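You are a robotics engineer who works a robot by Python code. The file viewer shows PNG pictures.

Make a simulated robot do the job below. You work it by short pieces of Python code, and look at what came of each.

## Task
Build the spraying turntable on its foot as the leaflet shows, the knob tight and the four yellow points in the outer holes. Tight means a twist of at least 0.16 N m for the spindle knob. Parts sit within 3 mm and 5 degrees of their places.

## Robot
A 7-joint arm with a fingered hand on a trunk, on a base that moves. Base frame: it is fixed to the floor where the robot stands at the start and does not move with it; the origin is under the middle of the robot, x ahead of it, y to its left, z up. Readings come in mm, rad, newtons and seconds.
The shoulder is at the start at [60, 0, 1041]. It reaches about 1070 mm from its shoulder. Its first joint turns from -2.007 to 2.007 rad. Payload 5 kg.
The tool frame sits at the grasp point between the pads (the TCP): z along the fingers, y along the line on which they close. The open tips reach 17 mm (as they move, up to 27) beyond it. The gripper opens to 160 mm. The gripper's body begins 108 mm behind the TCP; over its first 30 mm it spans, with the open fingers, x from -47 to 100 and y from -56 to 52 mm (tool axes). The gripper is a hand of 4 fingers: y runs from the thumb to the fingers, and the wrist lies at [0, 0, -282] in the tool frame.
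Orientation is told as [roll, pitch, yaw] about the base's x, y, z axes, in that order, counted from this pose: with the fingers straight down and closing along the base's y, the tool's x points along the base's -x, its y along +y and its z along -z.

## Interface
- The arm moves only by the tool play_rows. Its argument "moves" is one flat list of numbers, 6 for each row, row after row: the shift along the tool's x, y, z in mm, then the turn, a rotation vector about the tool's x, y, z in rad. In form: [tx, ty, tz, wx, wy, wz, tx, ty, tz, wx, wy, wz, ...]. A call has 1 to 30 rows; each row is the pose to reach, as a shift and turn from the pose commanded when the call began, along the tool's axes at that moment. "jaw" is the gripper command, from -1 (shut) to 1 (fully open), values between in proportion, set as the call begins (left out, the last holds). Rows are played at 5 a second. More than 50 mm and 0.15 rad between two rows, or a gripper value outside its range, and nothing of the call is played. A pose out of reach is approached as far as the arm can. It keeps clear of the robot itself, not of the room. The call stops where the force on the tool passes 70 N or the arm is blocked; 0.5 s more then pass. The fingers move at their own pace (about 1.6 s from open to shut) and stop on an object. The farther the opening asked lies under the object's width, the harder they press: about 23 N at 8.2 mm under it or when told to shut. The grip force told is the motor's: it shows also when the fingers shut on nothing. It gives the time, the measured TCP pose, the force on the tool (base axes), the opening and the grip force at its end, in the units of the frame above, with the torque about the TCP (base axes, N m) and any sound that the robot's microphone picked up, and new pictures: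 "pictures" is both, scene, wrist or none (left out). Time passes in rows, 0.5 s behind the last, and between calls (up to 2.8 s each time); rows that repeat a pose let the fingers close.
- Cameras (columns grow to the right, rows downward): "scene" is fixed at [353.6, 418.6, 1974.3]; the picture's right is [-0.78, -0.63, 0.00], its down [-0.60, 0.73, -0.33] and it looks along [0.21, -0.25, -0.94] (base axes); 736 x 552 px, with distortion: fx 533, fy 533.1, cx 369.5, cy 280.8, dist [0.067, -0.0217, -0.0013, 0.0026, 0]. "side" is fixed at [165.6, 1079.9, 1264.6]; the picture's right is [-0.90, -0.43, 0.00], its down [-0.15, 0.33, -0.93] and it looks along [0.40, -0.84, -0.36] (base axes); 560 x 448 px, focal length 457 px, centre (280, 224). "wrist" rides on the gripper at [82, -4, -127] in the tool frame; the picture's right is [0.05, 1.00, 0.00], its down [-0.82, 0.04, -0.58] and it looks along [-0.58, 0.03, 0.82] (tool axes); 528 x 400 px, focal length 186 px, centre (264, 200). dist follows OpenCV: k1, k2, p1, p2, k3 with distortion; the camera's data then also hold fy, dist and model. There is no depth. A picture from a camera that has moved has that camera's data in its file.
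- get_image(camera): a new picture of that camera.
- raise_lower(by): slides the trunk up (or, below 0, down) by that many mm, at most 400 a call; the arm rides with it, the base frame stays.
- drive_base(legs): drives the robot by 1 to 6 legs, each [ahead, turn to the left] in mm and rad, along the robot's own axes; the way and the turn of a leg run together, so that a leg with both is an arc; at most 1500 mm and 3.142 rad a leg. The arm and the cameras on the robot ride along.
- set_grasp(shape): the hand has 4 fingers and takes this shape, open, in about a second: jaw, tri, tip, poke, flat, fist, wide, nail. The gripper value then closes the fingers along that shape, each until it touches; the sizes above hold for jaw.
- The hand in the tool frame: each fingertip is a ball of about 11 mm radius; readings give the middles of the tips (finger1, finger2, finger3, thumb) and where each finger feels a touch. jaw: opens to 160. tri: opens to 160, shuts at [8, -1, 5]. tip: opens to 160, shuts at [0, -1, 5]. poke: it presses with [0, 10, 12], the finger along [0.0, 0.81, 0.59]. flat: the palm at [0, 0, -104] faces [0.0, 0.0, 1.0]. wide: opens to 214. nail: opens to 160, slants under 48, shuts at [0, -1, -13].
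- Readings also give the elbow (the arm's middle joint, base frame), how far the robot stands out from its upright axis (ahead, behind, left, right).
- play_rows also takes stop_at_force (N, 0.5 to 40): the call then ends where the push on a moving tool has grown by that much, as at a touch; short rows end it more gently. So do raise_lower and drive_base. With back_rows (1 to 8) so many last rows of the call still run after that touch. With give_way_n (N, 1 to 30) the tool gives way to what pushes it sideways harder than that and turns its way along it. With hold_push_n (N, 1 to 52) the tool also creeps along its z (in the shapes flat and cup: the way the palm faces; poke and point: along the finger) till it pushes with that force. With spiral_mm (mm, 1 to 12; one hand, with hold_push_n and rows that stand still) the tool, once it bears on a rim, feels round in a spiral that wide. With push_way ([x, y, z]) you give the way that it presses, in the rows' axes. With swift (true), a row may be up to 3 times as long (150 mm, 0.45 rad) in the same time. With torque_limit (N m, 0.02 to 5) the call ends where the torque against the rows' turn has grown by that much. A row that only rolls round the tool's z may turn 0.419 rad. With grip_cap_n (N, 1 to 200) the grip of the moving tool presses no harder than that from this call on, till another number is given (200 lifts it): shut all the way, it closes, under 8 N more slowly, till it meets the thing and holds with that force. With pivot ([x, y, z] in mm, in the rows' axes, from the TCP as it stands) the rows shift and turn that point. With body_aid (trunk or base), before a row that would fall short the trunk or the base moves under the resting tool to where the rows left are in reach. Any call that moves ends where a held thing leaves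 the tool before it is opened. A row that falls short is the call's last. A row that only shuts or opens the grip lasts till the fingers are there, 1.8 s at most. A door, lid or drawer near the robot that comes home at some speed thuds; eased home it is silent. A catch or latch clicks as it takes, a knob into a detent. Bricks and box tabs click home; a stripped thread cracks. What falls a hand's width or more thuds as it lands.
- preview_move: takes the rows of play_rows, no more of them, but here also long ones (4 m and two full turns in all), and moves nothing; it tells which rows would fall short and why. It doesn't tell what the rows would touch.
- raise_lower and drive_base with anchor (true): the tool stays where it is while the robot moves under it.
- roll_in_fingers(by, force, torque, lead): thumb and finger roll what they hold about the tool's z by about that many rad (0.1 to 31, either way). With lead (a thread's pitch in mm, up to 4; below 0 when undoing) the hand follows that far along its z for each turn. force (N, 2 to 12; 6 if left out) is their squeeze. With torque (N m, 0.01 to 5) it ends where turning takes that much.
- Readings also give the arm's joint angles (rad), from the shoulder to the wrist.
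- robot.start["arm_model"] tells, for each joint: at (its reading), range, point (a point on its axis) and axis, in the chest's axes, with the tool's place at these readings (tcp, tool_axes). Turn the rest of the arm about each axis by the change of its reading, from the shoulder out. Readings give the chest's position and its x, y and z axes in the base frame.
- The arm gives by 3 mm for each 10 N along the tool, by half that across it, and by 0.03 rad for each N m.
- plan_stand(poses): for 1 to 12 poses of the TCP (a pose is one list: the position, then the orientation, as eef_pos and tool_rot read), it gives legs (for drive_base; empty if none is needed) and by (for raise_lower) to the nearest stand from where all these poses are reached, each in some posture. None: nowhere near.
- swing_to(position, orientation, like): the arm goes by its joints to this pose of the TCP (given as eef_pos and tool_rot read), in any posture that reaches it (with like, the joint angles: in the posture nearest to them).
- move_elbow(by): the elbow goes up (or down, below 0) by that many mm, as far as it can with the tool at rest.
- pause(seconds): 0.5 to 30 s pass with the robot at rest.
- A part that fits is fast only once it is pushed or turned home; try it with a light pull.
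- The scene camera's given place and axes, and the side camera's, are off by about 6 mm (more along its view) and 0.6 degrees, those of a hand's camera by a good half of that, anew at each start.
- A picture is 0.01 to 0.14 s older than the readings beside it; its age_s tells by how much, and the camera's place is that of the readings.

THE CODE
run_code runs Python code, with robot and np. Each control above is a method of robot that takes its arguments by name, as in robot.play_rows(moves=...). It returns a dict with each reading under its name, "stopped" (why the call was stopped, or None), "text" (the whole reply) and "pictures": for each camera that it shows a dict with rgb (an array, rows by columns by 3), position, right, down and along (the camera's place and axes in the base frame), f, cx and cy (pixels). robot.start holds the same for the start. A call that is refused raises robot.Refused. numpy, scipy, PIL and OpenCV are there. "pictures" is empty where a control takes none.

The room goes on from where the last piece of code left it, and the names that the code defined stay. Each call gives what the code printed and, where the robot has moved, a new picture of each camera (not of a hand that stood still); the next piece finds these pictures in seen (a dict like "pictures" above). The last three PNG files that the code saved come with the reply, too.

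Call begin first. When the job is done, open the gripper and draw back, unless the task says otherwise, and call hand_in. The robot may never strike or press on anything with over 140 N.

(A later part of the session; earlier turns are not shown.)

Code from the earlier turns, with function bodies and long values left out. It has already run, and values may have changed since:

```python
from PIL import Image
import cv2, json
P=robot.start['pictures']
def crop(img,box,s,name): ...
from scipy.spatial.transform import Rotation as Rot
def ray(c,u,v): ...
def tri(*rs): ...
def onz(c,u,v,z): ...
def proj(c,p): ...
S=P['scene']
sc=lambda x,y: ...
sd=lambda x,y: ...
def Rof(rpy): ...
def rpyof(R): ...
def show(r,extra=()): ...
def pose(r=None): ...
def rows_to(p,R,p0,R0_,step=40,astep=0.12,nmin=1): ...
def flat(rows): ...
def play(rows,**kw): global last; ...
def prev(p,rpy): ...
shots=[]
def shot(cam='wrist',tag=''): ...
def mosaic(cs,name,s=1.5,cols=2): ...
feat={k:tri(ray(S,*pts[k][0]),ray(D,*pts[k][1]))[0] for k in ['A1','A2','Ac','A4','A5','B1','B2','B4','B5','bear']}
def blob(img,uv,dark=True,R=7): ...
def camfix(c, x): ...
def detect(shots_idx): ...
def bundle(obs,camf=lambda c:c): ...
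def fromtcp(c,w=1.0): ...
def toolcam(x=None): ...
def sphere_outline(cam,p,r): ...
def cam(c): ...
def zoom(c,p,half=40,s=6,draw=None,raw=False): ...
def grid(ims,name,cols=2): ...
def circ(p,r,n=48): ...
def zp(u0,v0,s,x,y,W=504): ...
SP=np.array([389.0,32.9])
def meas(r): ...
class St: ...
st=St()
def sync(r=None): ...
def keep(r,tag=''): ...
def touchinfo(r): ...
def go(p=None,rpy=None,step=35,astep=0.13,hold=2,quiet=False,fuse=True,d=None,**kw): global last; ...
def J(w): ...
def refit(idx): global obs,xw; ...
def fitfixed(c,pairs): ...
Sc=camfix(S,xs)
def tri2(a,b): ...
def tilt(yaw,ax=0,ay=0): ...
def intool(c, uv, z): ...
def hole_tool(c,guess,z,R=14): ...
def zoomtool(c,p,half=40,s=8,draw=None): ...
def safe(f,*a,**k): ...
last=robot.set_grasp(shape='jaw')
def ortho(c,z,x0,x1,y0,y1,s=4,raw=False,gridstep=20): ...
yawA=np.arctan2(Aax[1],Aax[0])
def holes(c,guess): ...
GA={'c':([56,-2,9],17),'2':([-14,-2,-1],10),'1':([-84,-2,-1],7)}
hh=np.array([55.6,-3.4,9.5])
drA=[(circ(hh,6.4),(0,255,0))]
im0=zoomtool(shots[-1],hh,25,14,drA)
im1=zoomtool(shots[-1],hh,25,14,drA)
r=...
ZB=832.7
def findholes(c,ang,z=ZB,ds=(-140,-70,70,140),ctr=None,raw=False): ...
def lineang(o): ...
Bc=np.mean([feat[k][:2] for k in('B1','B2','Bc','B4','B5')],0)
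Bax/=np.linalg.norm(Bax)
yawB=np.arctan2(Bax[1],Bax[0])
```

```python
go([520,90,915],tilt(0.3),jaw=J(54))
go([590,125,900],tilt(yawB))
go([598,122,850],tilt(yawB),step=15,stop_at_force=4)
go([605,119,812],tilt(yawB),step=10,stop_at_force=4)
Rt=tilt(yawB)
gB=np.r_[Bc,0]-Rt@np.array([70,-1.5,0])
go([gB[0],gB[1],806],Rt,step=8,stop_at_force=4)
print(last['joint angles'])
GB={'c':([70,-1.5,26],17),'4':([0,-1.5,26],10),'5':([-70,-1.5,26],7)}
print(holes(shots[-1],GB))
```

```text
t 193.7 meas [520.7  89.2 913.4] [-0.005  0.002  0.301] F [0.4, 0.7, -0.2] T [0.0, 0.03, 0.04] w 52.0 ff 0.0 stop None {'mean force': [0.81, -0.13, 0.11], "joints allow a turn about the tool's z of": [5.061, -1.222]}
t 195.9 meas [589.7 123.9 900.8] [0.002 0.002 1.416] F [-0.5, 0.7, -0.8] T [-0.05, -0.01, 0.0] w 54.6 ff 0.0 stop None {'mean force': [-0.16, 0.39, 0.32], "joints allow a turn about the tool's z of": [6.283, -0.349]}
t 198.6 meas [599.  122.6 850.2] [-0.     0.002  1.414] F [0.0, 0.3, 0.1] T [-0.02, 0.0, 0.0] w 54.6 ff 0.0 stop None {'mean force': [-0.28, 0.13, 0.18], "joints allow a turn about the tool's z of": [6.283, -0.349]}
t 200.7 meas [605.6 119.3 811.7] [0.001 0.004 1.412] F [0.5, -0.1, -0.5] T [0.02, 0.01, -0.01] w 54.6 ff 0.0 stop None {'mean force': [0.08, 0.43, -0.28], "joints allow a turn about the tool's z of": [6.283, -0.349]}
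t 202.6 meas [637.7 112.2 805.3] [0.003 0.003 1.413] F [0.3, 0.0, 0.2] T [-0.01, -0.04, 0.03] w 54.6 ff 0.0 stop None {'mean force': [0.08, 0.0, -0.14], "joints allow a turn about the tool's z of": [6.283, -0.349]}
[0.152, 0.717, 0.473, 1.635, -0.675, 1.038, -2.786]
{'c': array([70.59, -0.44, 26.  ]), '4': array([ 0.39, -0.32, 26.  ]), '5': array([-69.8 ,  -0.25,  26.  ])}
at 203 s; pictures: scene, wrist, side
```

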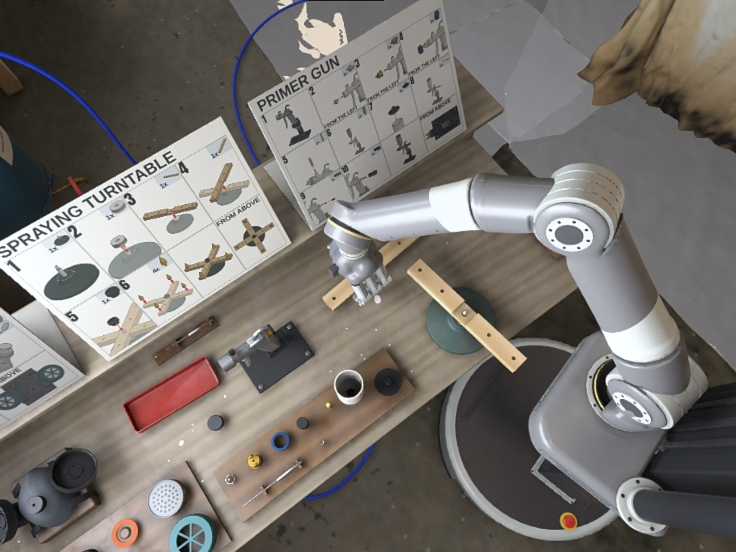

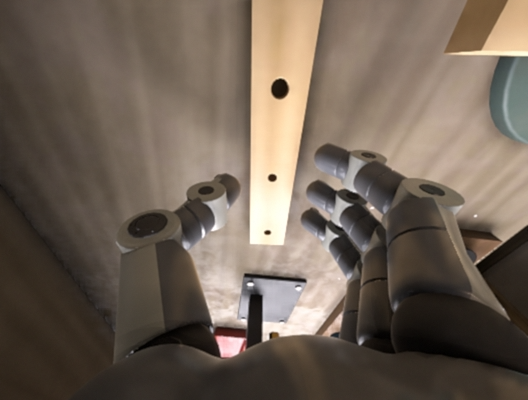

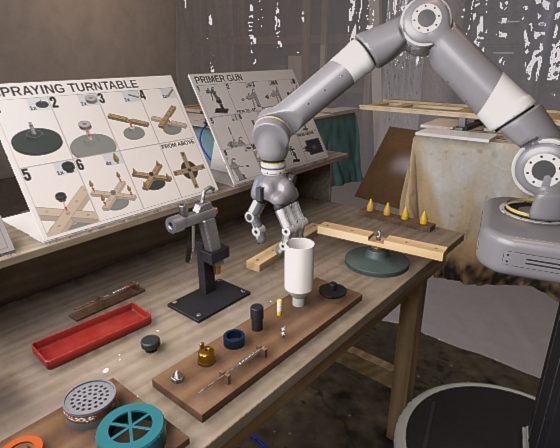

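```python
r=go([st.p[0],st.p[1],787],step=3,stop_at_force=2.5)
if not r['stopped']:
    r=go(d=[0,0,-12],step=1.2,hold=0,stop_at_force=2.5)
GB={'c':([70,-1,-1],19),'4':([0,-1,-1],11),'5':([-70,-1,-1],7)}
print(holes(shots[-1],GB))
assert st.p[2]<782
r=safe(go,d=[0,0,0.3],jaw=-1,hold=6,grip_cap_n=22); print(r['fingertips']); print(holes(shots[-1],GB))
r=safe(go,d=[0,0,8],step=2); print(r['fingertips']); print(holes(shots[-1],GB))
```

```text
t 204.6 meas [638.1 113.  787.6] [0.001 0.003 1.414] F [-0.6, -0.4, -0.2] T [-0.01, -0.03, -0.02] w 54.6 ff 0.0 stop None {'mean force': [-0.27, 0.16, 0.19], "joints allow a turn about the tool's z of": [6.283, -0.349]}
t 207.0 meas [637.5 111.8 779.1] [0.002 0.002 1.413] F [-0.7, -0.5, 1.4] T [0.0, 0.0, -0.01] w 54.6 ff 0.1 stop stopped in row 9: the force on the tool changed by as much as was asked; the commanded pose now lies on the row's line, as far along as the tool got {'touch': [None, None, [-32.6, 37.4, 18.1], None], "joints allow a turn about the tool's z of": [6.283, -0.349], 'stopped in row 9': "the force on the tool changed by as much as was asked; the commanded pose now lies on the row's line, as far along as the tool got"}
{'c': array([70.28, -0.3 , -1.  ]), '4': array([-0.46, -0.16, -1.  ]), '5': array([-71.13,  -0.04,  -1.  ])}
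t 208.8 meas [637.5 111.8 779.1] [0.001 0.002 1.414] F [0.0, 0.2, -0.4] T [0.0, 0.01, 0.03] w 36.1 ff 21.9 stop None {'mean force': [-0.23, 0.22, 0.6], 'touch': [[30.1, 19.7, 7.0], [-1.0, 20.3, 6.1], [-29.6, 20.3, 6.0], [0.1, -20.8, 4.9]], "joints allow a turn about the tool's z of": [6.283, -0.349]}
[[30.2, 27.7, 6.8], [-0.5, 28.2, 6.1], [-29.8, 27.5, 5.6], [0.0, -30.1, 4.5]]
{'c': array([70.22,  0.09, -1.  ]), '4': array([-0.61,  0.34, -1.  ]), '5': array([-71.4,   0.5,  -1. ])}
t 210.0 meas [638.2 112.1 786.9] [-0.004 -0.008  1.412] F [-0.2, 1.1, -2.1] T [0.07, -0.02, -0.01] w 35.9 ff 22.2 stop None {'mean force': [-0.11, -0.29, -1.66], 'touch': [[30.5, 18.4, 5.6], [0.8, 19.7, 6.5], [-29.9, 19.2, 6.1], [0.2, -20.5, 3.4]], "joints allow a turn about the tool's z of": [6.283, -0.349]}
[[30.2, 27.7, 6.8], [-0.5, 28.2, 6.1], [-29.8, 27.5, 5.6], [0.0, -30.1, 4.5]]
{'c': array([70.41,  0.07, -1.  ]), '4': array([-0.41,  0.28, -1.  ]), '5': array([-72.68,   0.43,  -1.  ])}
at 210 s; pictures: scene, wrist, side
```

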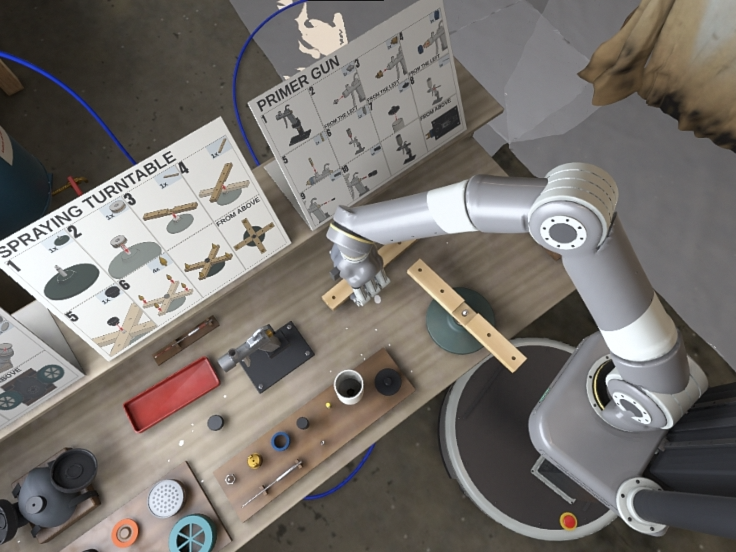

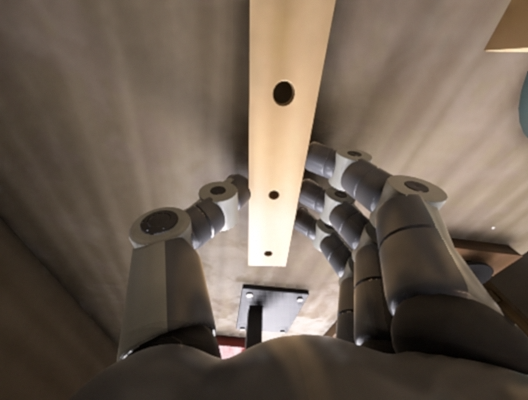

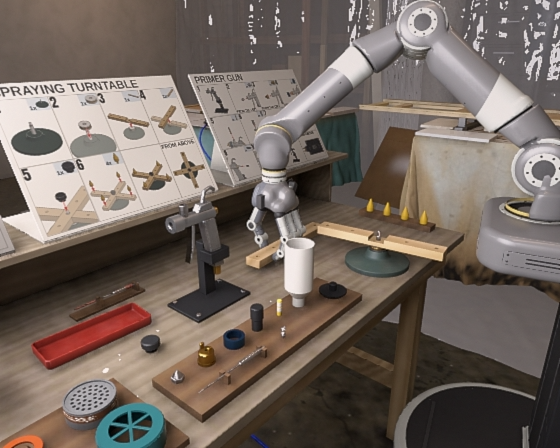

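```python
go(d=[-8,1,18],step=6,stop_at_force=4)
go(d=[-17,3,10],step=8,stop_at_force=4)
go(d=[0,0,70],step=10,stop_at_force=4)
print(holes(shots[-1],GB))
angA=-0.122
Rt=tilt(angA+np.pi/2,0,0.012)
hT=np.array([70.3,0.1,4.])
SP2=np.array([389.2,33.8])
tgt=np.r_[SP2,0]-Rt@hT
print(prev([tgt[0],tgt[1],885],Rt)[:300])
go([tgt[0]+60,tgt[1],885],Rt,step=12)
print(last['joint angles'],last['elbow'])
go([tgt[0],tgt[1],880],Rt,step=10)
print(last['joint angles'],last['elbow'])
print(holes(shots[-1],GB))
print([lineang(findholes(c,angA)) for c in shots[-2:]],findholes(shots[-1],angA))
crop(shots[-1]['rgb'],(0,0,528,300),3,'a.png')
```

```text
t 211.4 meas [630.7 113.4 804.5] [ 0.002 -0.004  1.413] F [0.1, -0.6, -1.2] T [0.08, 0.01, 0.02] w 35.9 ff 21.5 stop None {'mean force': [0.18, -0.04, -0.86], 'touch': [[29.4, 18.5, 6.3], [-0.3, 19.3, 5.6], [-30.3, 18.8, 6.0], [-0.2, -19.9, 4.5]], "joints allow a turn about the tool's z of": [6.283, -0.349]}
t 212.8 meas [613.4 116.  814. ] [ 0.002 -0.005  1.413] F [0.3, 0.5, -1.6] T [0.13, -0.03, 0.0] w 35.9 ff 22.3 stop None {'mean force': [-0.31, -0.1, -1.51], 'touch': [[30.4, 18.4, 6.2], [0.1, 19.0, 6.1], [-29.6, 18.7, 5.5], [-0.1, -20.2, 3.3]], "joints allow a turn about the tool's z of": [6.283, -0.349]}
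t 216.2 meas [612.2 116.4 884.2] [ 0.    -0.003  1.414] F [-0.9, -0.5, -2.0] T [0.11, 0.0, 0.0] w 35.9 ff 22.4 stop None {'mean force': [-0.03, -0.11, -1.71], 'touch': [[29.9, 19.1, 6.1], [0.1, 18.4, 5.9], [-29.6, 19.2, 6.1], [0.8, -20.8, 4.3]], "joints allow a turn about the tool's z of": [6.283, -0.175]}
{'c': array([69.97,  0.11, -1.  ]), '4': array([-0.43,  0.22, -1.  ]), '5': array([-72.78,   0.48,  -1.  ])}
every row is in reach
fingertips at the last pose, as now bent (base frame): [[367.0, 76.0, 880.0], [370.0, 106.0, 879.0], [374.0, 136.0, 879.0], [428.0, 99.0, 882.0]]
t 219.5 meas [456.8 104.  884. ] [-0.002  0.012  1.449] F [0.0, -0.1, -1.0] T [0.11, -0.01, 0.04] w 35.9 ff 21.9 stop None {'mean force': [-0.11, 0.35, -1.32], 'touch': [[30.3, 18.2, 6.0], [0.4, 19.0, 5.9], [-30.5, 19.5, 6.5], [0.0, -21.2, 4.0]], "joints allow a turn about the tool's z of": [6.109, -0.175]}
[0.325, 0.206, 0.632, 2.185, -0.431, 0.935, -2.841] [169.1, -14.8, 1414.3]
t 221.2 meas [398.1 102.2 880.6] [-0.002  0.01   1.447] F [0.5, -0.5, -1.2] T [0.1, 0.01, 0.0] w 35.6 ff 21.8 stop None {'mean force': [-0.07, 0.12, -1.25], 'touch': [[29.4, 19.5, 5.9], [0.2, 18.9, 5.8], [-30.1, 20.1, 6.0], [-0.3, -19.7, 4.4]], "joints allow a turn about the tool's z of": [5.934, -0.175]}
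[0.346, 0.063, 0.661, 2.347, -0.3, 0.871, -2.88] [119.9, 5.7, 1423.4]
{'c': array([70.34,  0.22, -1.  ]), '4': array([-0.4 ,  0.23, -1.  ]), '5': array([-72.73,   0.54,  -1.  ])}
[(np.float64(-0.12198113351400977), np.float64(1.0091805049442368), array([387.376,  34.139])), (np.float64(-0.12295633809502132), np.float64(1.012025936196276), array([387.698,  33.154]))] {-140: array([247.041,  50.612]), -70: array([317.393,  41.755]), 70: array([458.174,  24.405]), 140: array([528.185,  15.845])}
at 221 s; pictures: scene, wrist, side, a.png
```

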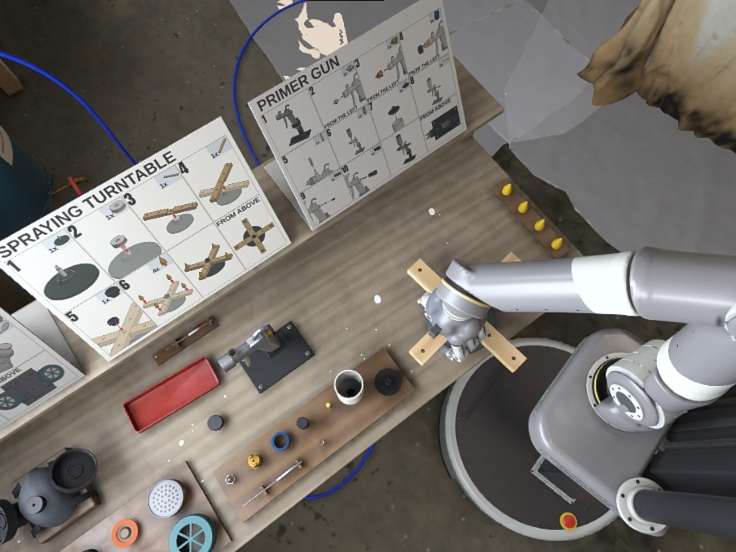

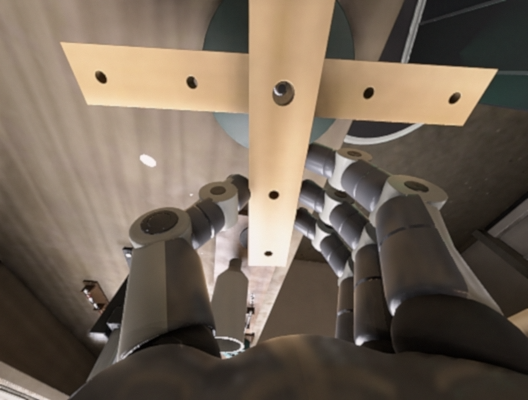

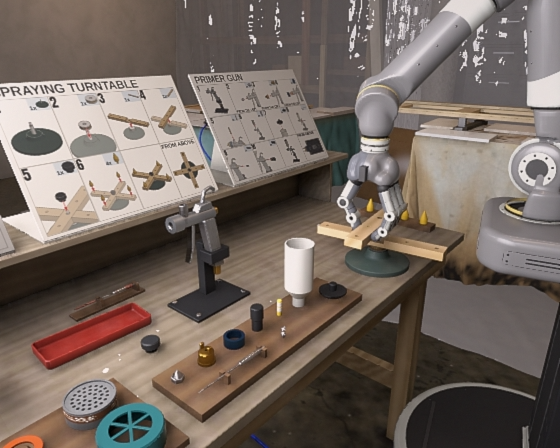

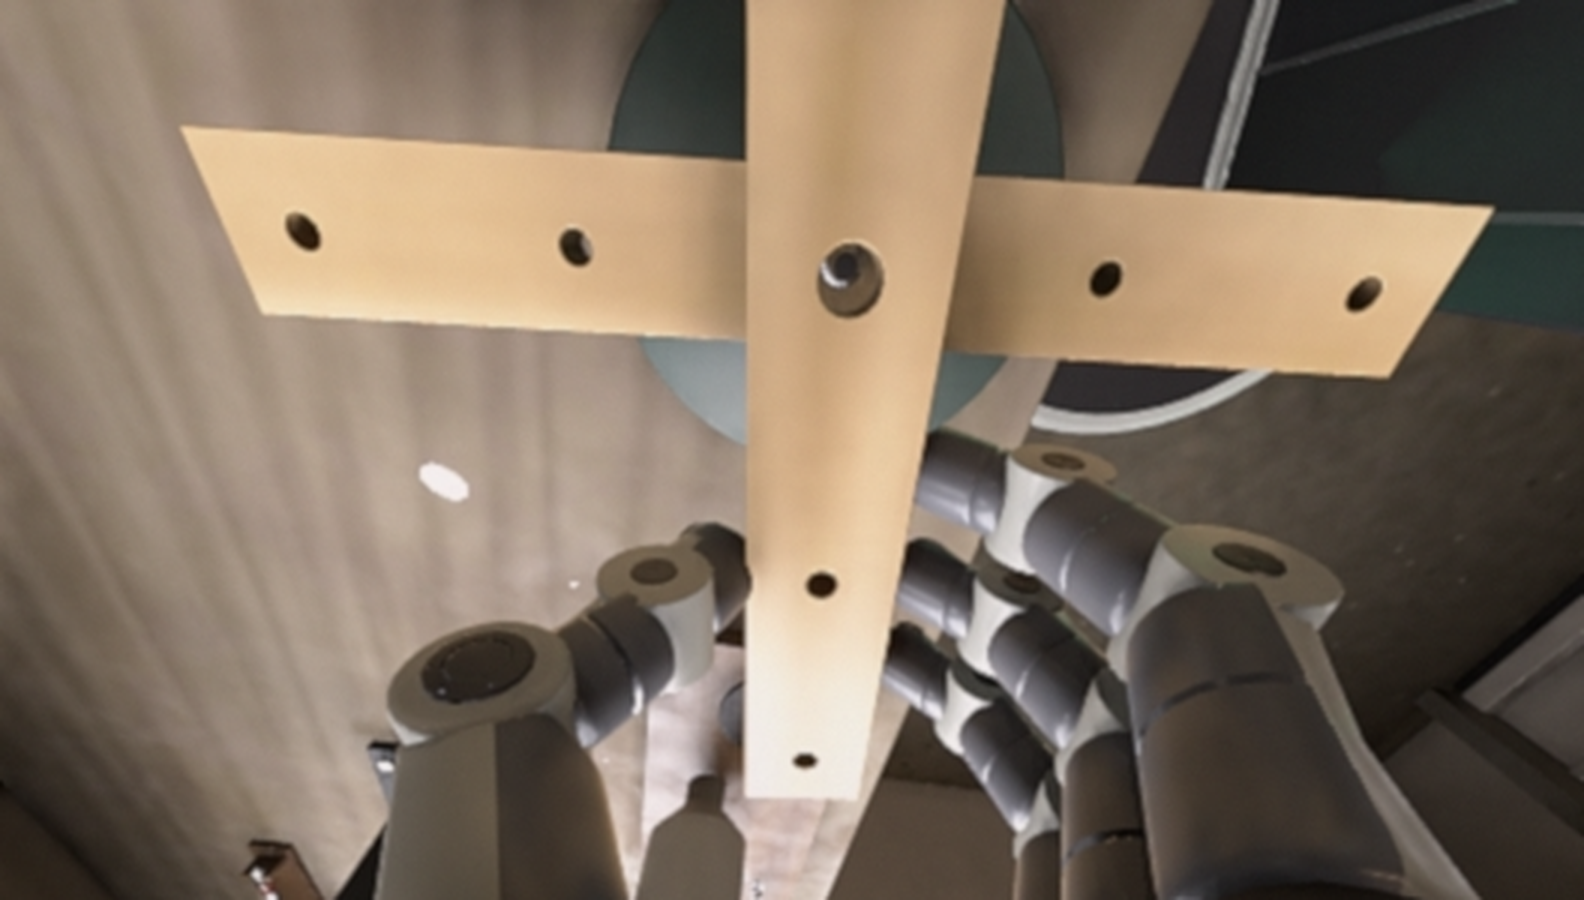

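```python
ZB=834.
def c2w(c):
    # world transform of tool frame consistent with cam(c)
    cc=cam(c); tc=toolcam()
    Mw=np.array([cc['right'],cc['down'],cc['along']]).T; Mt=np.array([tc['right'],tc['down'],tc['along']]).T
    R=Mw@Mt.T; p=cc['position']-R@tc['position']; return p,R
def relAB(c,centre=None):
    p,R=c2w(c); hb=holes(c,{'c':([70,0,-0.3],19),'4':([0,0,-1.2],11),'5':([-70,0,-2.1],7)})
    if centre is not None: hb['c']=centre
    W={k:p+R@v for k,v in hb.items() if v is not None}
    o=findholes(c,angA,ZB); a,sc_,ctr=lineang(o)
    d=W['5']-W['c']; b=np.arctan2(d[1],d[0])
    print('A',round(a,4),round(sc_,4),ctr.round(2),'B',round(b-np.pi/2,4),W['c'].round(2),'z5-zc',round(d[2],2),hb)
    return a-(b-np.pi/2),ctr-W['c'][:2]
da,dc=relAB(shots[-1],np.array([70.3,0.1,-0.3])); print(da,dc)
def nudge(da,dc,dz,piv=np.array([70.3,0.1,0]),**kw):
    P_=st.p+st.R@piv; Rz=Rot.from_euler('z',da).as_matrix(); R=Rz@st.R
    return go(P_+np.r_[dc,dz]-R@piv,R,fuse=False,**kw)
nudge(da,dc,-14,step=3,stop_at_force=3)
da,dc=relAB(shots[-1],np.array([70.3,0.1,-0.3])); print(da,dc)
hh=np.array([70.3,0.1,-0.3]); drA=[(circ(hh,6.4),(0,255,0))]
grid([zoomtool(shots[-2],hh,25,14,drA),zoomtool(shots[-1],hh,25,14,drA)],'b.png',2)
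```

```text
A -0.123 1.0044 [387.78  33.06] B -0.1212 [389.42  32.64 881.66] z5-zc 0.32 {'c': array([70.3,  0.1, -0.3]), '4': array([-0.27,  0.21, -1.2 ]), '5': array([-71.36,   0.44,  -2.1 ])}
-0.0017880851665802722 [-1.637  0.422]
t 222.8 meas [396.7 104.2 866. ] [-0.001  0.011  1.448] F [-0.8, 0.3, -1.2] T [0.15, -0.01, -0.03] w 35.6 ff 21.6 stop None {'mean force': [0.13, 0.41, -1.29], 'touch': [[30.1, 19.6, 6.3], [0.5, 19.0, 6.1], [-29.6, 20.3, 6.3], [0.1, -20.4, 3.6]], "joints allow a turn about the tool's z of": [5.934, -0.175]}
A -0.123 1.0004 [388.2  34.3] B -0.12 [388.12  34.58 867.08] z5-zc 0.19 {'c': array([70.3,  0.1, -0.3]), '4': array([-0.28,  0.21, -1.2 ]), '5': array([-71.37,   0.45,  -2.1 ])}
-0.0029085939920906745 [ 0.086 -0.283]
at 223 s; pictures: scene, wrist, side, b.png
```

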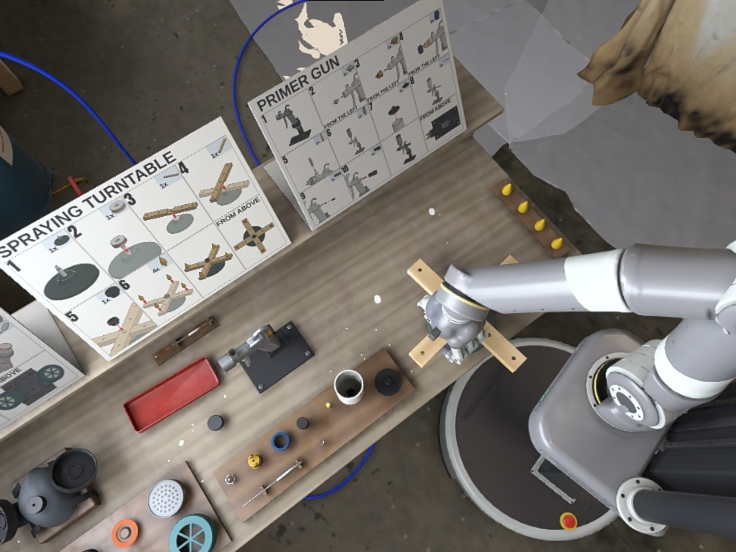

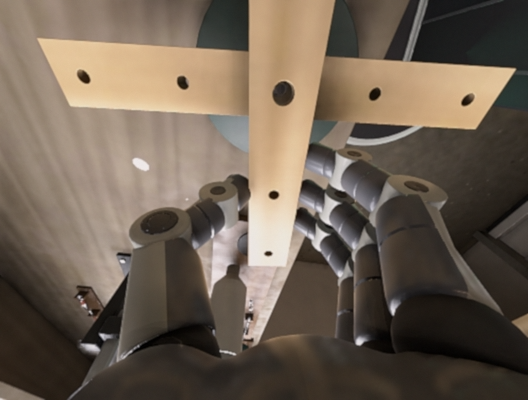

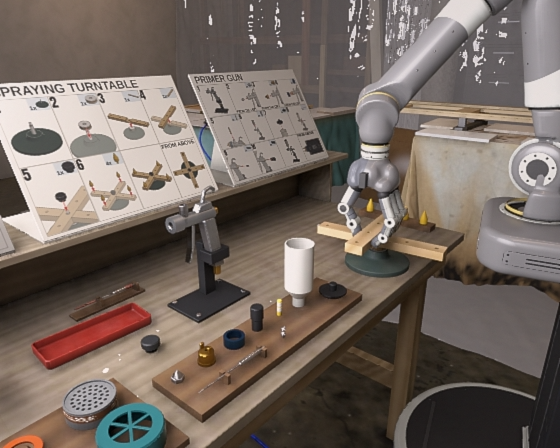

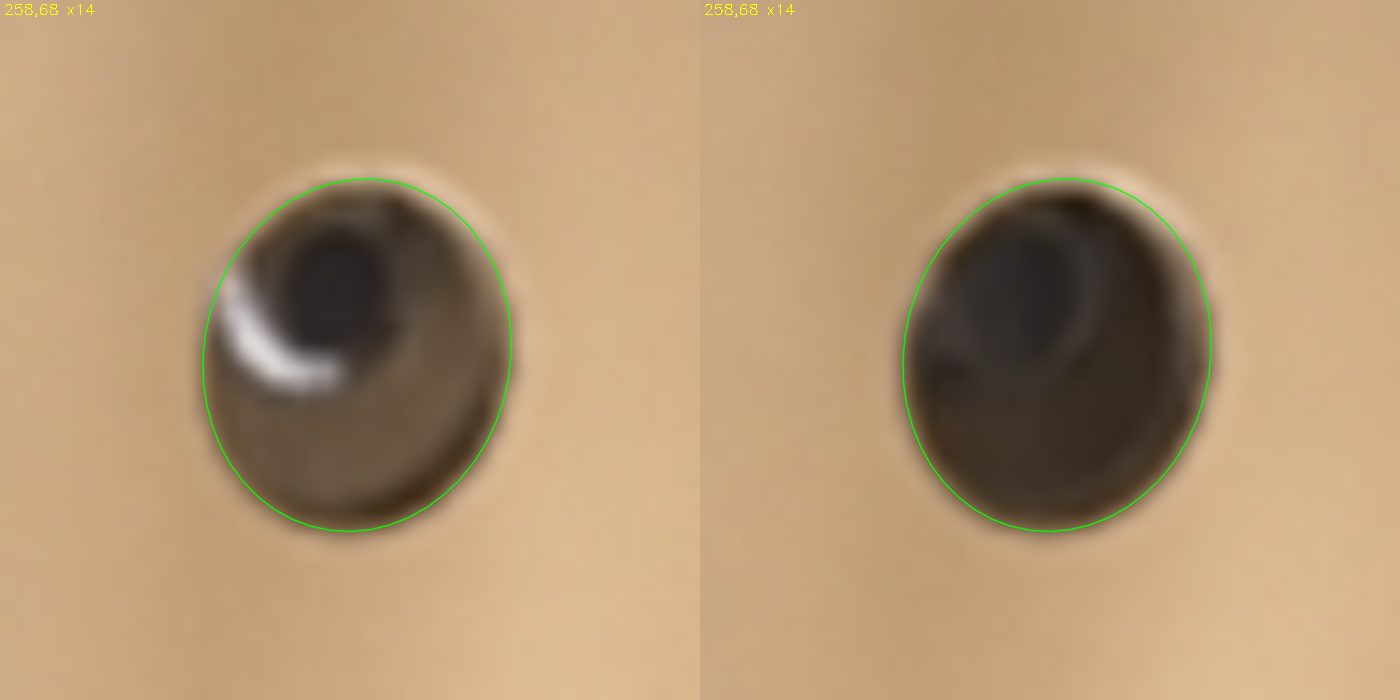

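```python
r=nudge(da,dc,-10.5,step=1.5,stop_at_force=3)
da,dc=relAB(shots[-1],np.array([70.3,0.1,-0.3])); print(da,dc)
if not r['stopped']:
    r=nudge(da*0.7,dc*0.7,0,hold=1)
    r=go(d=[0,0,-12],step=0.8,stop_at_force=3.5,fuse=False)
    da,dc=relAB(shots[-1],np.array([70.3,0.1,-0.3])); print(da,dc)
grid([zoomtool(shots[-2],hh,25,14,drA),zoomtool(shots[-1],hh,25,14,drA)],'b.png',2)
```

```text
t 225.0 meas [395.5 103.2 854.5] [-0.001  0.011  1.45 ] F [-0.2, 0.7, -1.0] T [0.08, -0.01, 0.02] w 35.6 ff 22.6 stop None {'mean force': [0.15, 0.04, -2.12], 'touch': [[30.1, 18.9, 5.9], [0.3, 18.7, 5.9], [-30.4, 18.5, 6.1], [-0.4, -21.3, 3.9]], "joints allow a turn about the tool's z of": [5.934, -0.175]}
A -0.1216 1.002 [387.82  34.13] B -0.121 [386.94  33.78 855.59] z5-zc 0.19 {'c': array([70.3,  0.1, -0.3]), '4': array([-0.33, -0.13, -1.2 ]), '5': array([-70.9 ,   0.14,  -2.1 ])}
-0.0006274526827730609 [0.886 0.346]
t 225.5 meas [396.5 103.5 855.2] [-0.001  0.011  1.448] F [0.0, -0.1, -1.0] T [0.12, -0.05, -0.02] w 35.6 ff 22.0 stop None {'touch': [[29.4, 19.6, 5.7], [0.3, 19.3, 6.5], [-29.5, 19.1, 6.4], [-0.6, -21.2, 4.3]], "joints allow a turn about the tool's z of": [5.934, -0.175]}
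t 229.3 meas [397.5 104.  843.8] [-0.001  0.013  1.449] F [0.6, -1.1, -1.4] T [0.09, -0.04, -0.01] w 35.6 ff 22.1 stop None {'mean force': [0.02, -0.34, -1.23], 'touch': [[29.4, 18.7, 4.9], [-0.8, 19.0, 6.0], [-29.8, 18.9, 6.7], [-0.2, -21.5, 3.7]], "joints allow a turn about the tool's z of": [5.934, -0.873]}
A -0.118 1.0056 [388.01  34.4 ] B -0.1219 [388.78  34.35 845.04] z5-zc 0.03 {'c': array([70.3,  0.1, -0.3]), '4': array([-0.29, -0.19, -1.2 ]), '5': array([-70.81,   0.13,  -2.1 ])}
0.003870865809868715 [-0.766  0.051]
at 229 s; pictures: scene, wrist, side, b.png
```

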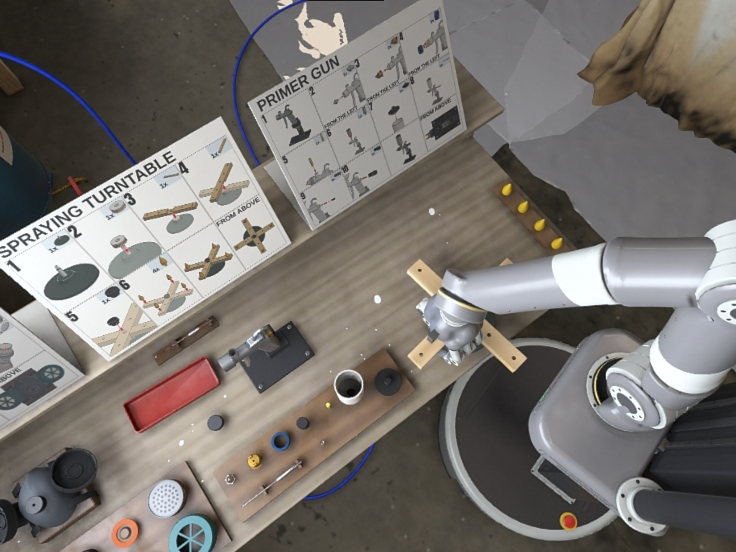

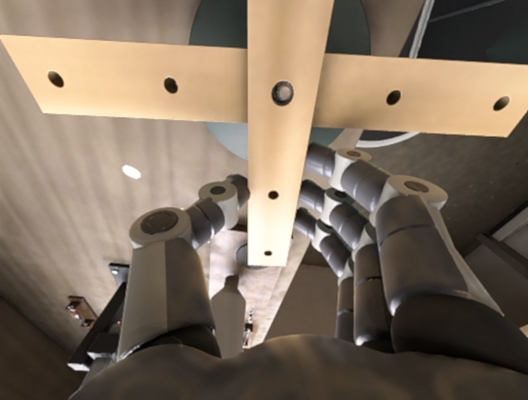

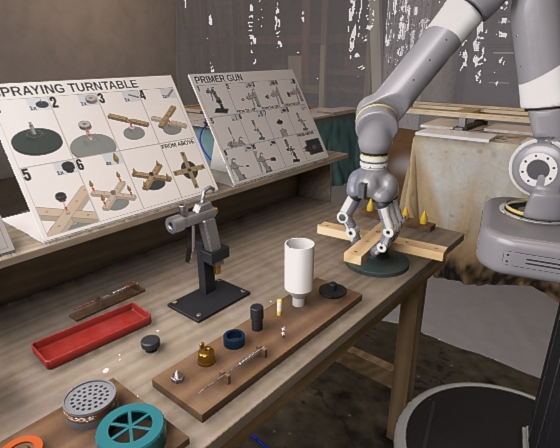

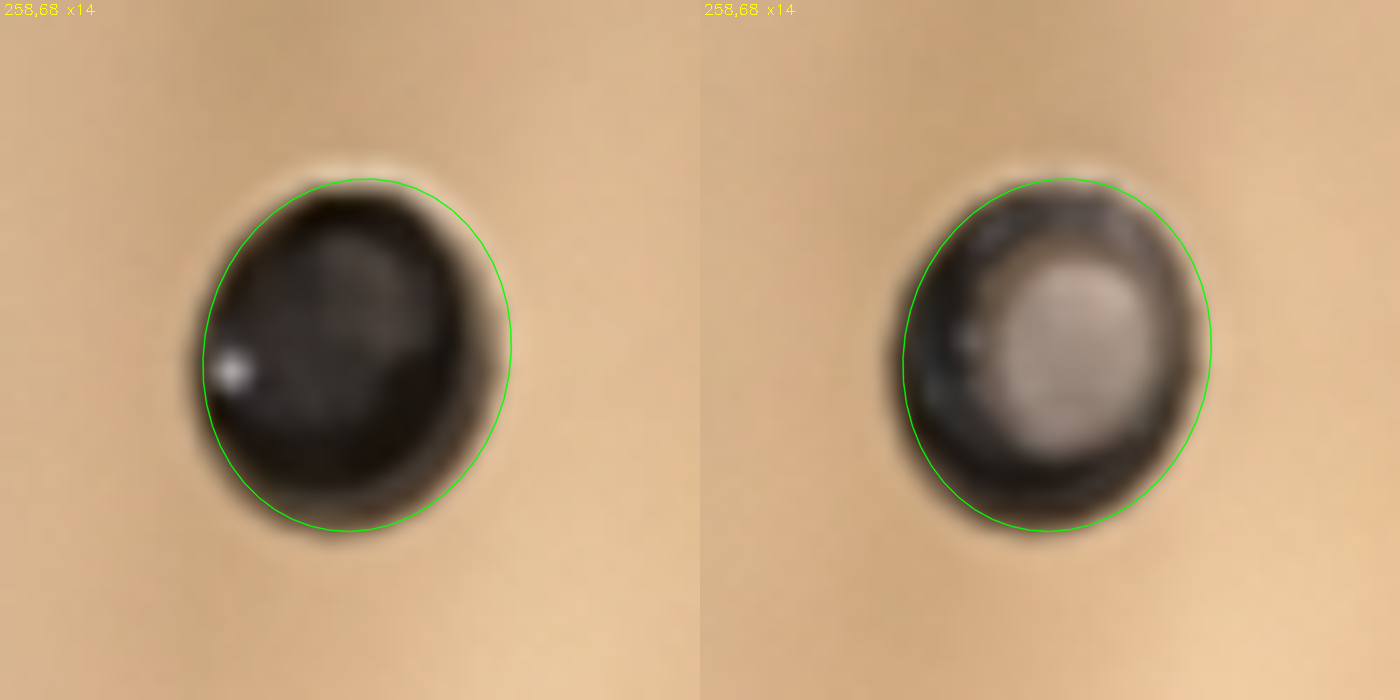

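```python
r=nudge(0.001,np.array([-0.6,0.05]),0,hold=1)
r=go(d=[0,0,-15],step=0.7,hold=0,stop_at_force=4,fuse=False)
da,dc=relAB(shots[-1],np.array([70.3,0.1,-0.3])); print(da,dc)
crop(shots[-1]['rgb'],(130,0,430,220),5,'a.png')
```

```text
t 229.8 meas [396.6 103.1 843.4] [-0.001  0.012  1.448] F [0.7, 0.4, -1.7] T [0.09, -0.02, 0.02] w 35.6 ff 22.4 stop None {'touch': [[29.0, 18.9, 6.1], [-0.6, 18.7, 5.2], [-29.3, 19.1, 5.5], [0.1, -21.0, 4.3]], "joints allow a turn about the tool's z of": [5.934, -0.873]}
t 234.4 meas [396.7 103.2 832.3] [-0.     0.015  1.448] F [-0.5, -0.1, 0.5] T [0.01, 0.04, -0.01] w 35.4 ff 21.9 stop stopped in row 20: the force on the tool changed by as much as was asked; the commanded pose now lies on the row's line, as far along as the tool got {'touch': [[30.4, 19.5, 5.9], [-0.3, 20.0, 6.0], [-30.3, 19.1, 5.8], [0.0, -20.6, 4.4]], "joints allow a turn about the tool's z of": [5.934, -0.873], 'stopped in row 20': "the force on the tool changed by as much as was asked; the commanded pose now lies on the row's line, as far along as the tool got"}
A -0.1233 1.0105 [388.49  33.93] B -0.1241 [388.02  33.76 833.74] z5-zc -0.24 {'c': array([70.3,  0.1, -0.3]), '4': array([-0.37, -0.19, -1.2 ]), '5': array([-70.38,  -0.05,  -2.1 ])}
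0.0007509260921839123 [0.464 0.169]
at 234 s; pictures: scene, wrist, side, a.png
```

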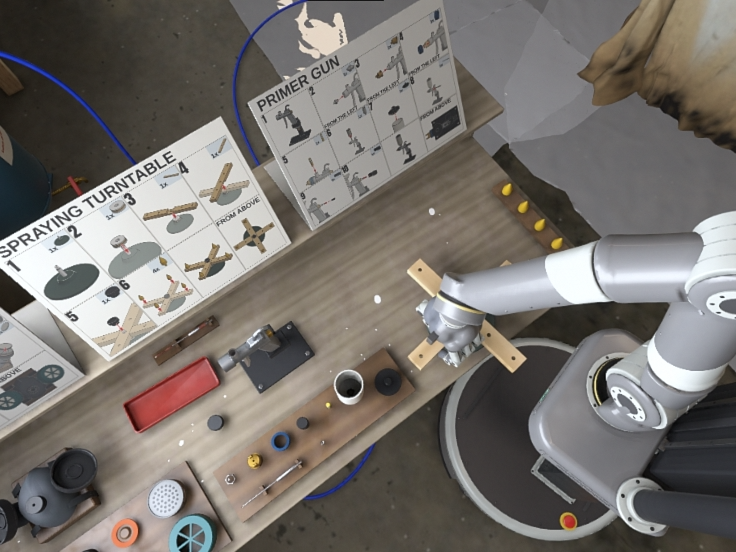

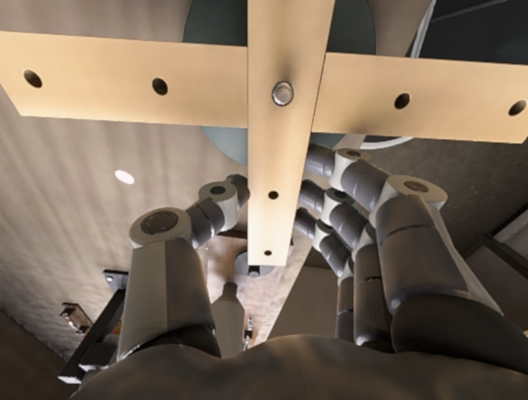

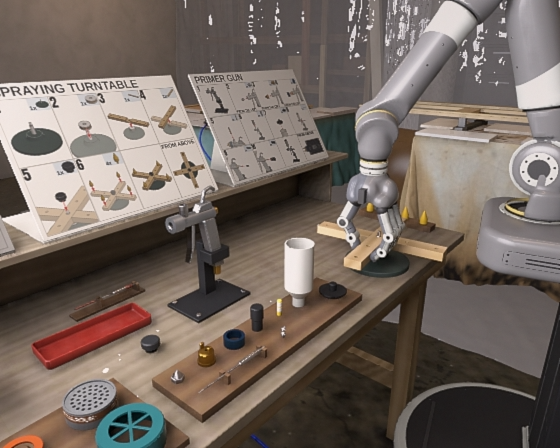

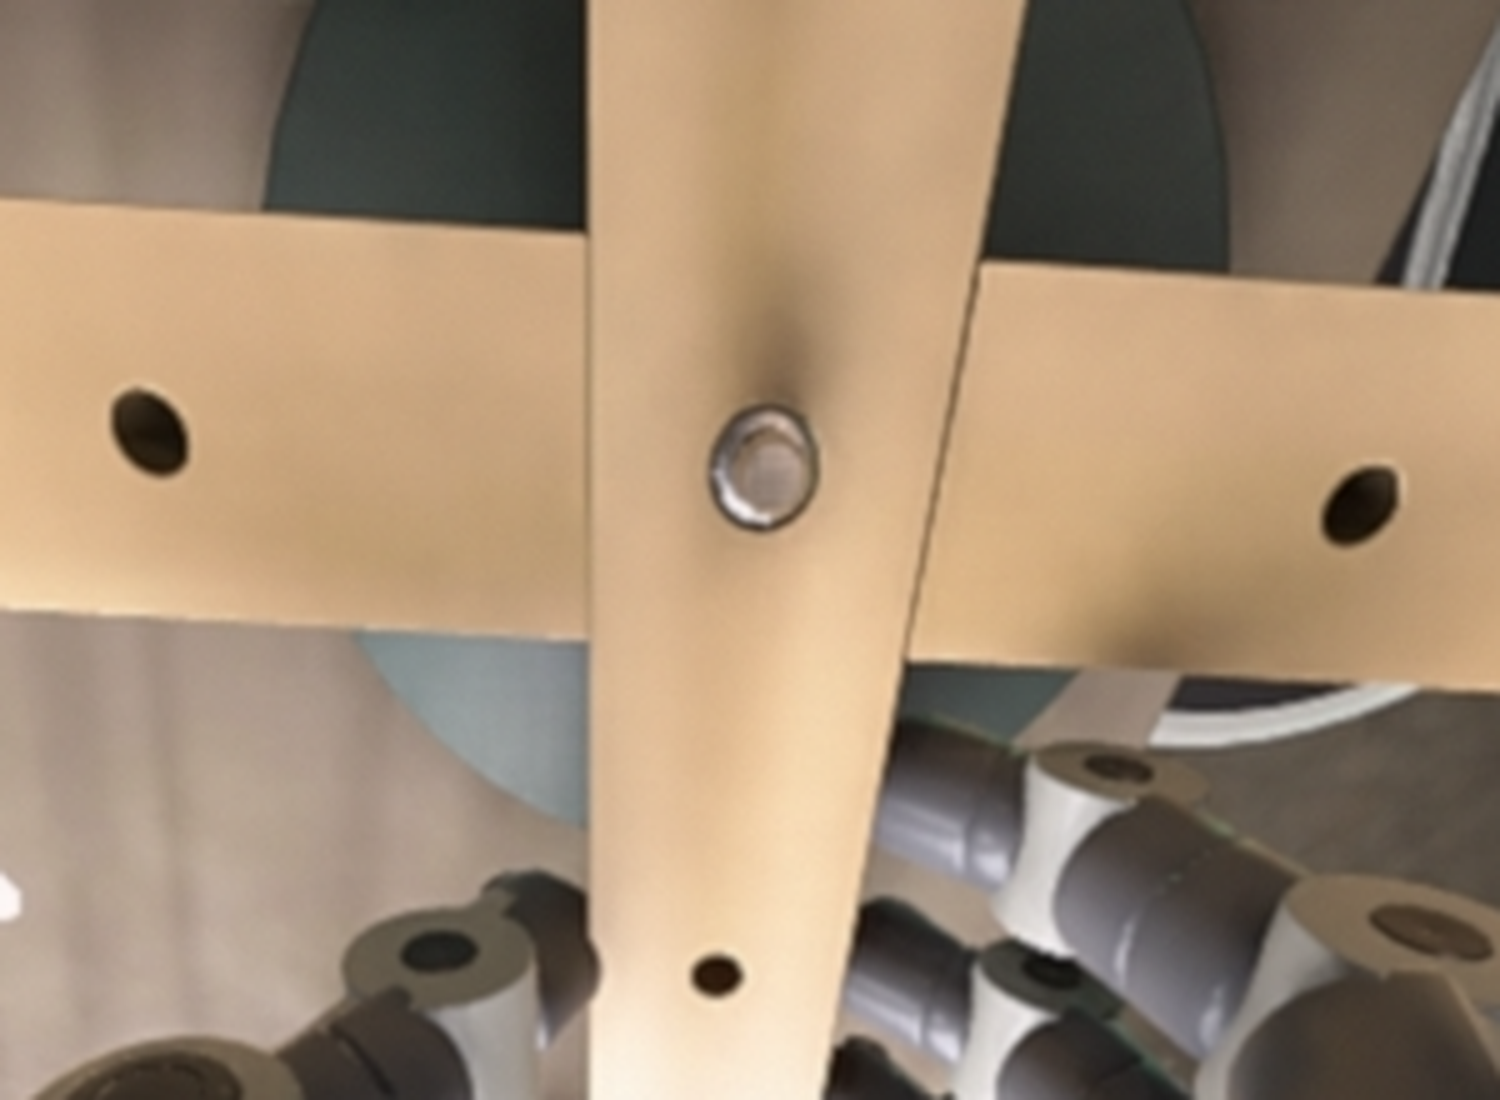

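```python
safe(go,d=[0,0,0],jaw=J(43),hold=4,fuse=False)
safe(go,d=[0,0,0],jaw=J(56),hold=3,fuse=False)
safe(go,d=[0,0,30],step=6,stop_at_force=3)
go([420,90,930],tilt(1.2),step=20)
Sc['rgb']=S['rgb']
Image.fromarray(ortho(Sc,775,440,900,280,760,2.4,raw=True,gridstep=40)).save('a.png')
for lean in (0,0.1,0.15,0.2,0.25,0.3):
    r=robot.plan_stand(poses=[[667,559,783]+list(rpyof(tilt(0.744,0,-lean))),[667,559,783]+list(rpyof(tilt(0.744,0,-lean)))]); print(lean,tilt(0.744,0,-lean)[:,2],r['legs'],r['by'])
print(prev([667,559,783],tilt(0.744)))
```

```text
t 236.2 meas [396.9 103.3 832.1] [-0.002  0.014  1.449] F [0.0, 1.3, 0.1] T [-0.02, 0.02, 0.0] w 42.3 ff 0.0 stop None {'mean force': [-0.32, 0.16, 0.41], "joints allow a turn about the tool's z of": [5.934, -0.873]}
t 237.6 meas [396.9 103.3 832.1] [-0.002  0.014  1.449] F [-0.2, 0.3, 0.8] T [-0.02, 0.0, -0.01] w 54.9 ff 0.1 stop None {'mean force': [0.1, -0.1, 0.03], "joints allow a turn about the tool's z of": [5.934, -0.873]}
t 239.3 meas [395.9 103.5 861.3] [-0.003  0.015  1.449] F [0.4, 0.2, -0.4] T [0.01, 0.03, -0.01] w 54.9 ff 0.1 stop None {'mean force': [-0.66, -0.02, 0.45], "joints allow a turn about the tool's z of": [5.934, -0.175]}
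t 240.7 meas [419.5  91.2 929.2] [ 0.003 -0.004  1.201] F [-0.3, 0.9, -0.1] T [0.01, 0.02, -0.02] w 54.9 ff 0.0 stop None {'mean force': [-0.02, -0.47, 0.13], "joints allow a turn about the tool's z of": [5.76, -0.175]}
0 [ 0.  0. -1.] [[0.0, 0.785], [212.1, 0.0], [0.0, -0.785]] 0.0
0.1 [ 0.073  0.068 -0.995] [[0.0, 0.785], [212.1, 0.0], [0.0, -0.785]] 0.0
0.15 [ 0.11   0.101 -0.989] [[0.0, 1.107], [167.7, 0.0], [0.0, -1.107]] 0.0
0.2 [ 0.146  0.135 -0.98 ] [[0.0, 1.107], [167.7, 0.0], [0.0, -1.107]] 0.0
0.25 [ 0.182  0.168 -0.969] [[0.0, 1.107], [167.7, 0.0], [0.0, -1.107]] 0.0
0.3 [ 0.217  0.2   -0.955] [[0.0, 1.107], [167.7, 0.0], [0.0, -1.107]] 0.0
would fall short: row 6 (row 6: the arm is stretched; short by 47.0 mm and 0.035 rad; no clear posture reaches the last pose from here; it does with the base 200.0 mm ahead and 0.0 to the left; it does with the tool turned by [0.349, -0.384, 0.0] rad about the base axes; with body_aid the robot looks for a place from which the rows are in reach)
fingertips at the last pose, as now bent (base frame): [[621.0, 564.0, 776.0], [643.0, 584.0, 777.0], [665.0, 605.0, 775.0], [697.0, 526.0, 779.0]]
at 241 s; pictures: scene, wrist, side, a.png
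```

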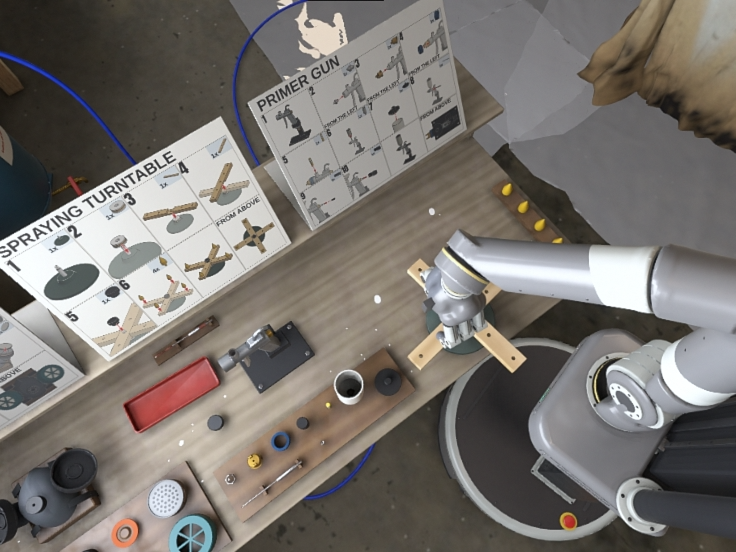

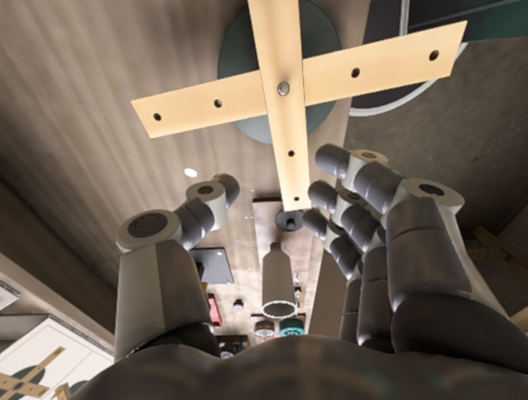

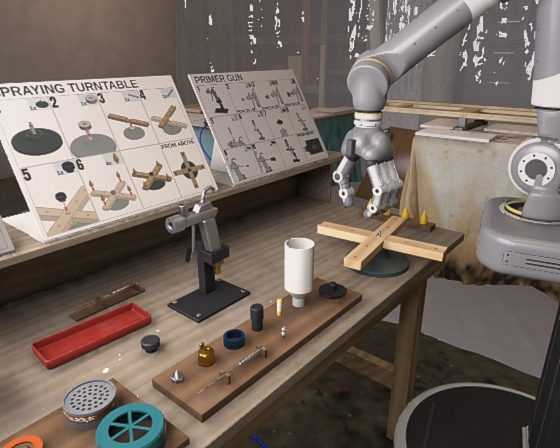

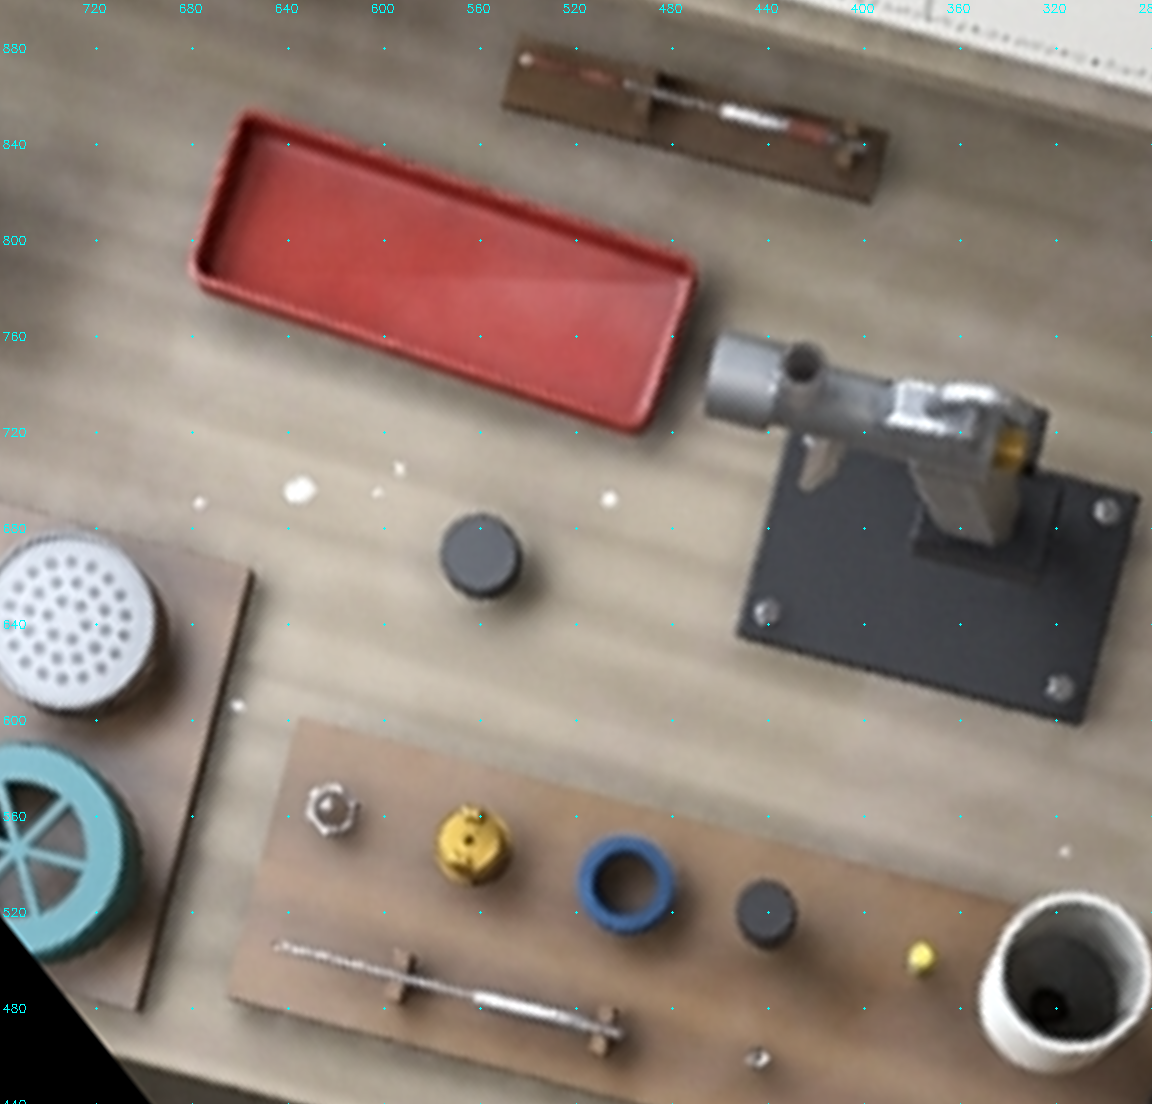

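```python
for z in (150,200,250,300,350):
    Pq=np.array([onz(Sc,u,v,z)[:2] for u,v in((439,425),(470,365),(530,337),(450,475),(490,520),(545,541),(600,532))])
    A_=np.c_[2*Pq,np.ones(len(Pq))]; co=np.linalg.lstsq(A_,(Pq**2).sum(1),rcond=None)[0]; print(z,co[:2],np.sqrt(co[2]+co[0]**2+co[1]**2))
crop(seen['scene']['rgb'],(420,300,736,552),4,'a.png')
crop(seen['side']['rgb'],(300,150,560,448),4,'b.png')
grid([cv2.resize(P['wrist']['rgb'][0:200,200:460],None,fx=3,fy=3,interpolation=cv2.INTER_CUBIC),cv2.resize(shots[5]['rgb'][180:380,120:380],None,fx=3,fy=3,interpolation=cv2.INTER_CUBIC)],'c.png')
```

```text
150 [-15.431  -6.712] 318.18385108310565
200 [-5.417  4.486] 309.5151607081297
250 [ 4.597 15.685] 300.8464703331541
300 [14.611 26.883] 292.1777799581782
350 [24.625 38.082] 283.50908958320264
at 241 s; pictures: a.png, b.png, c.png
```

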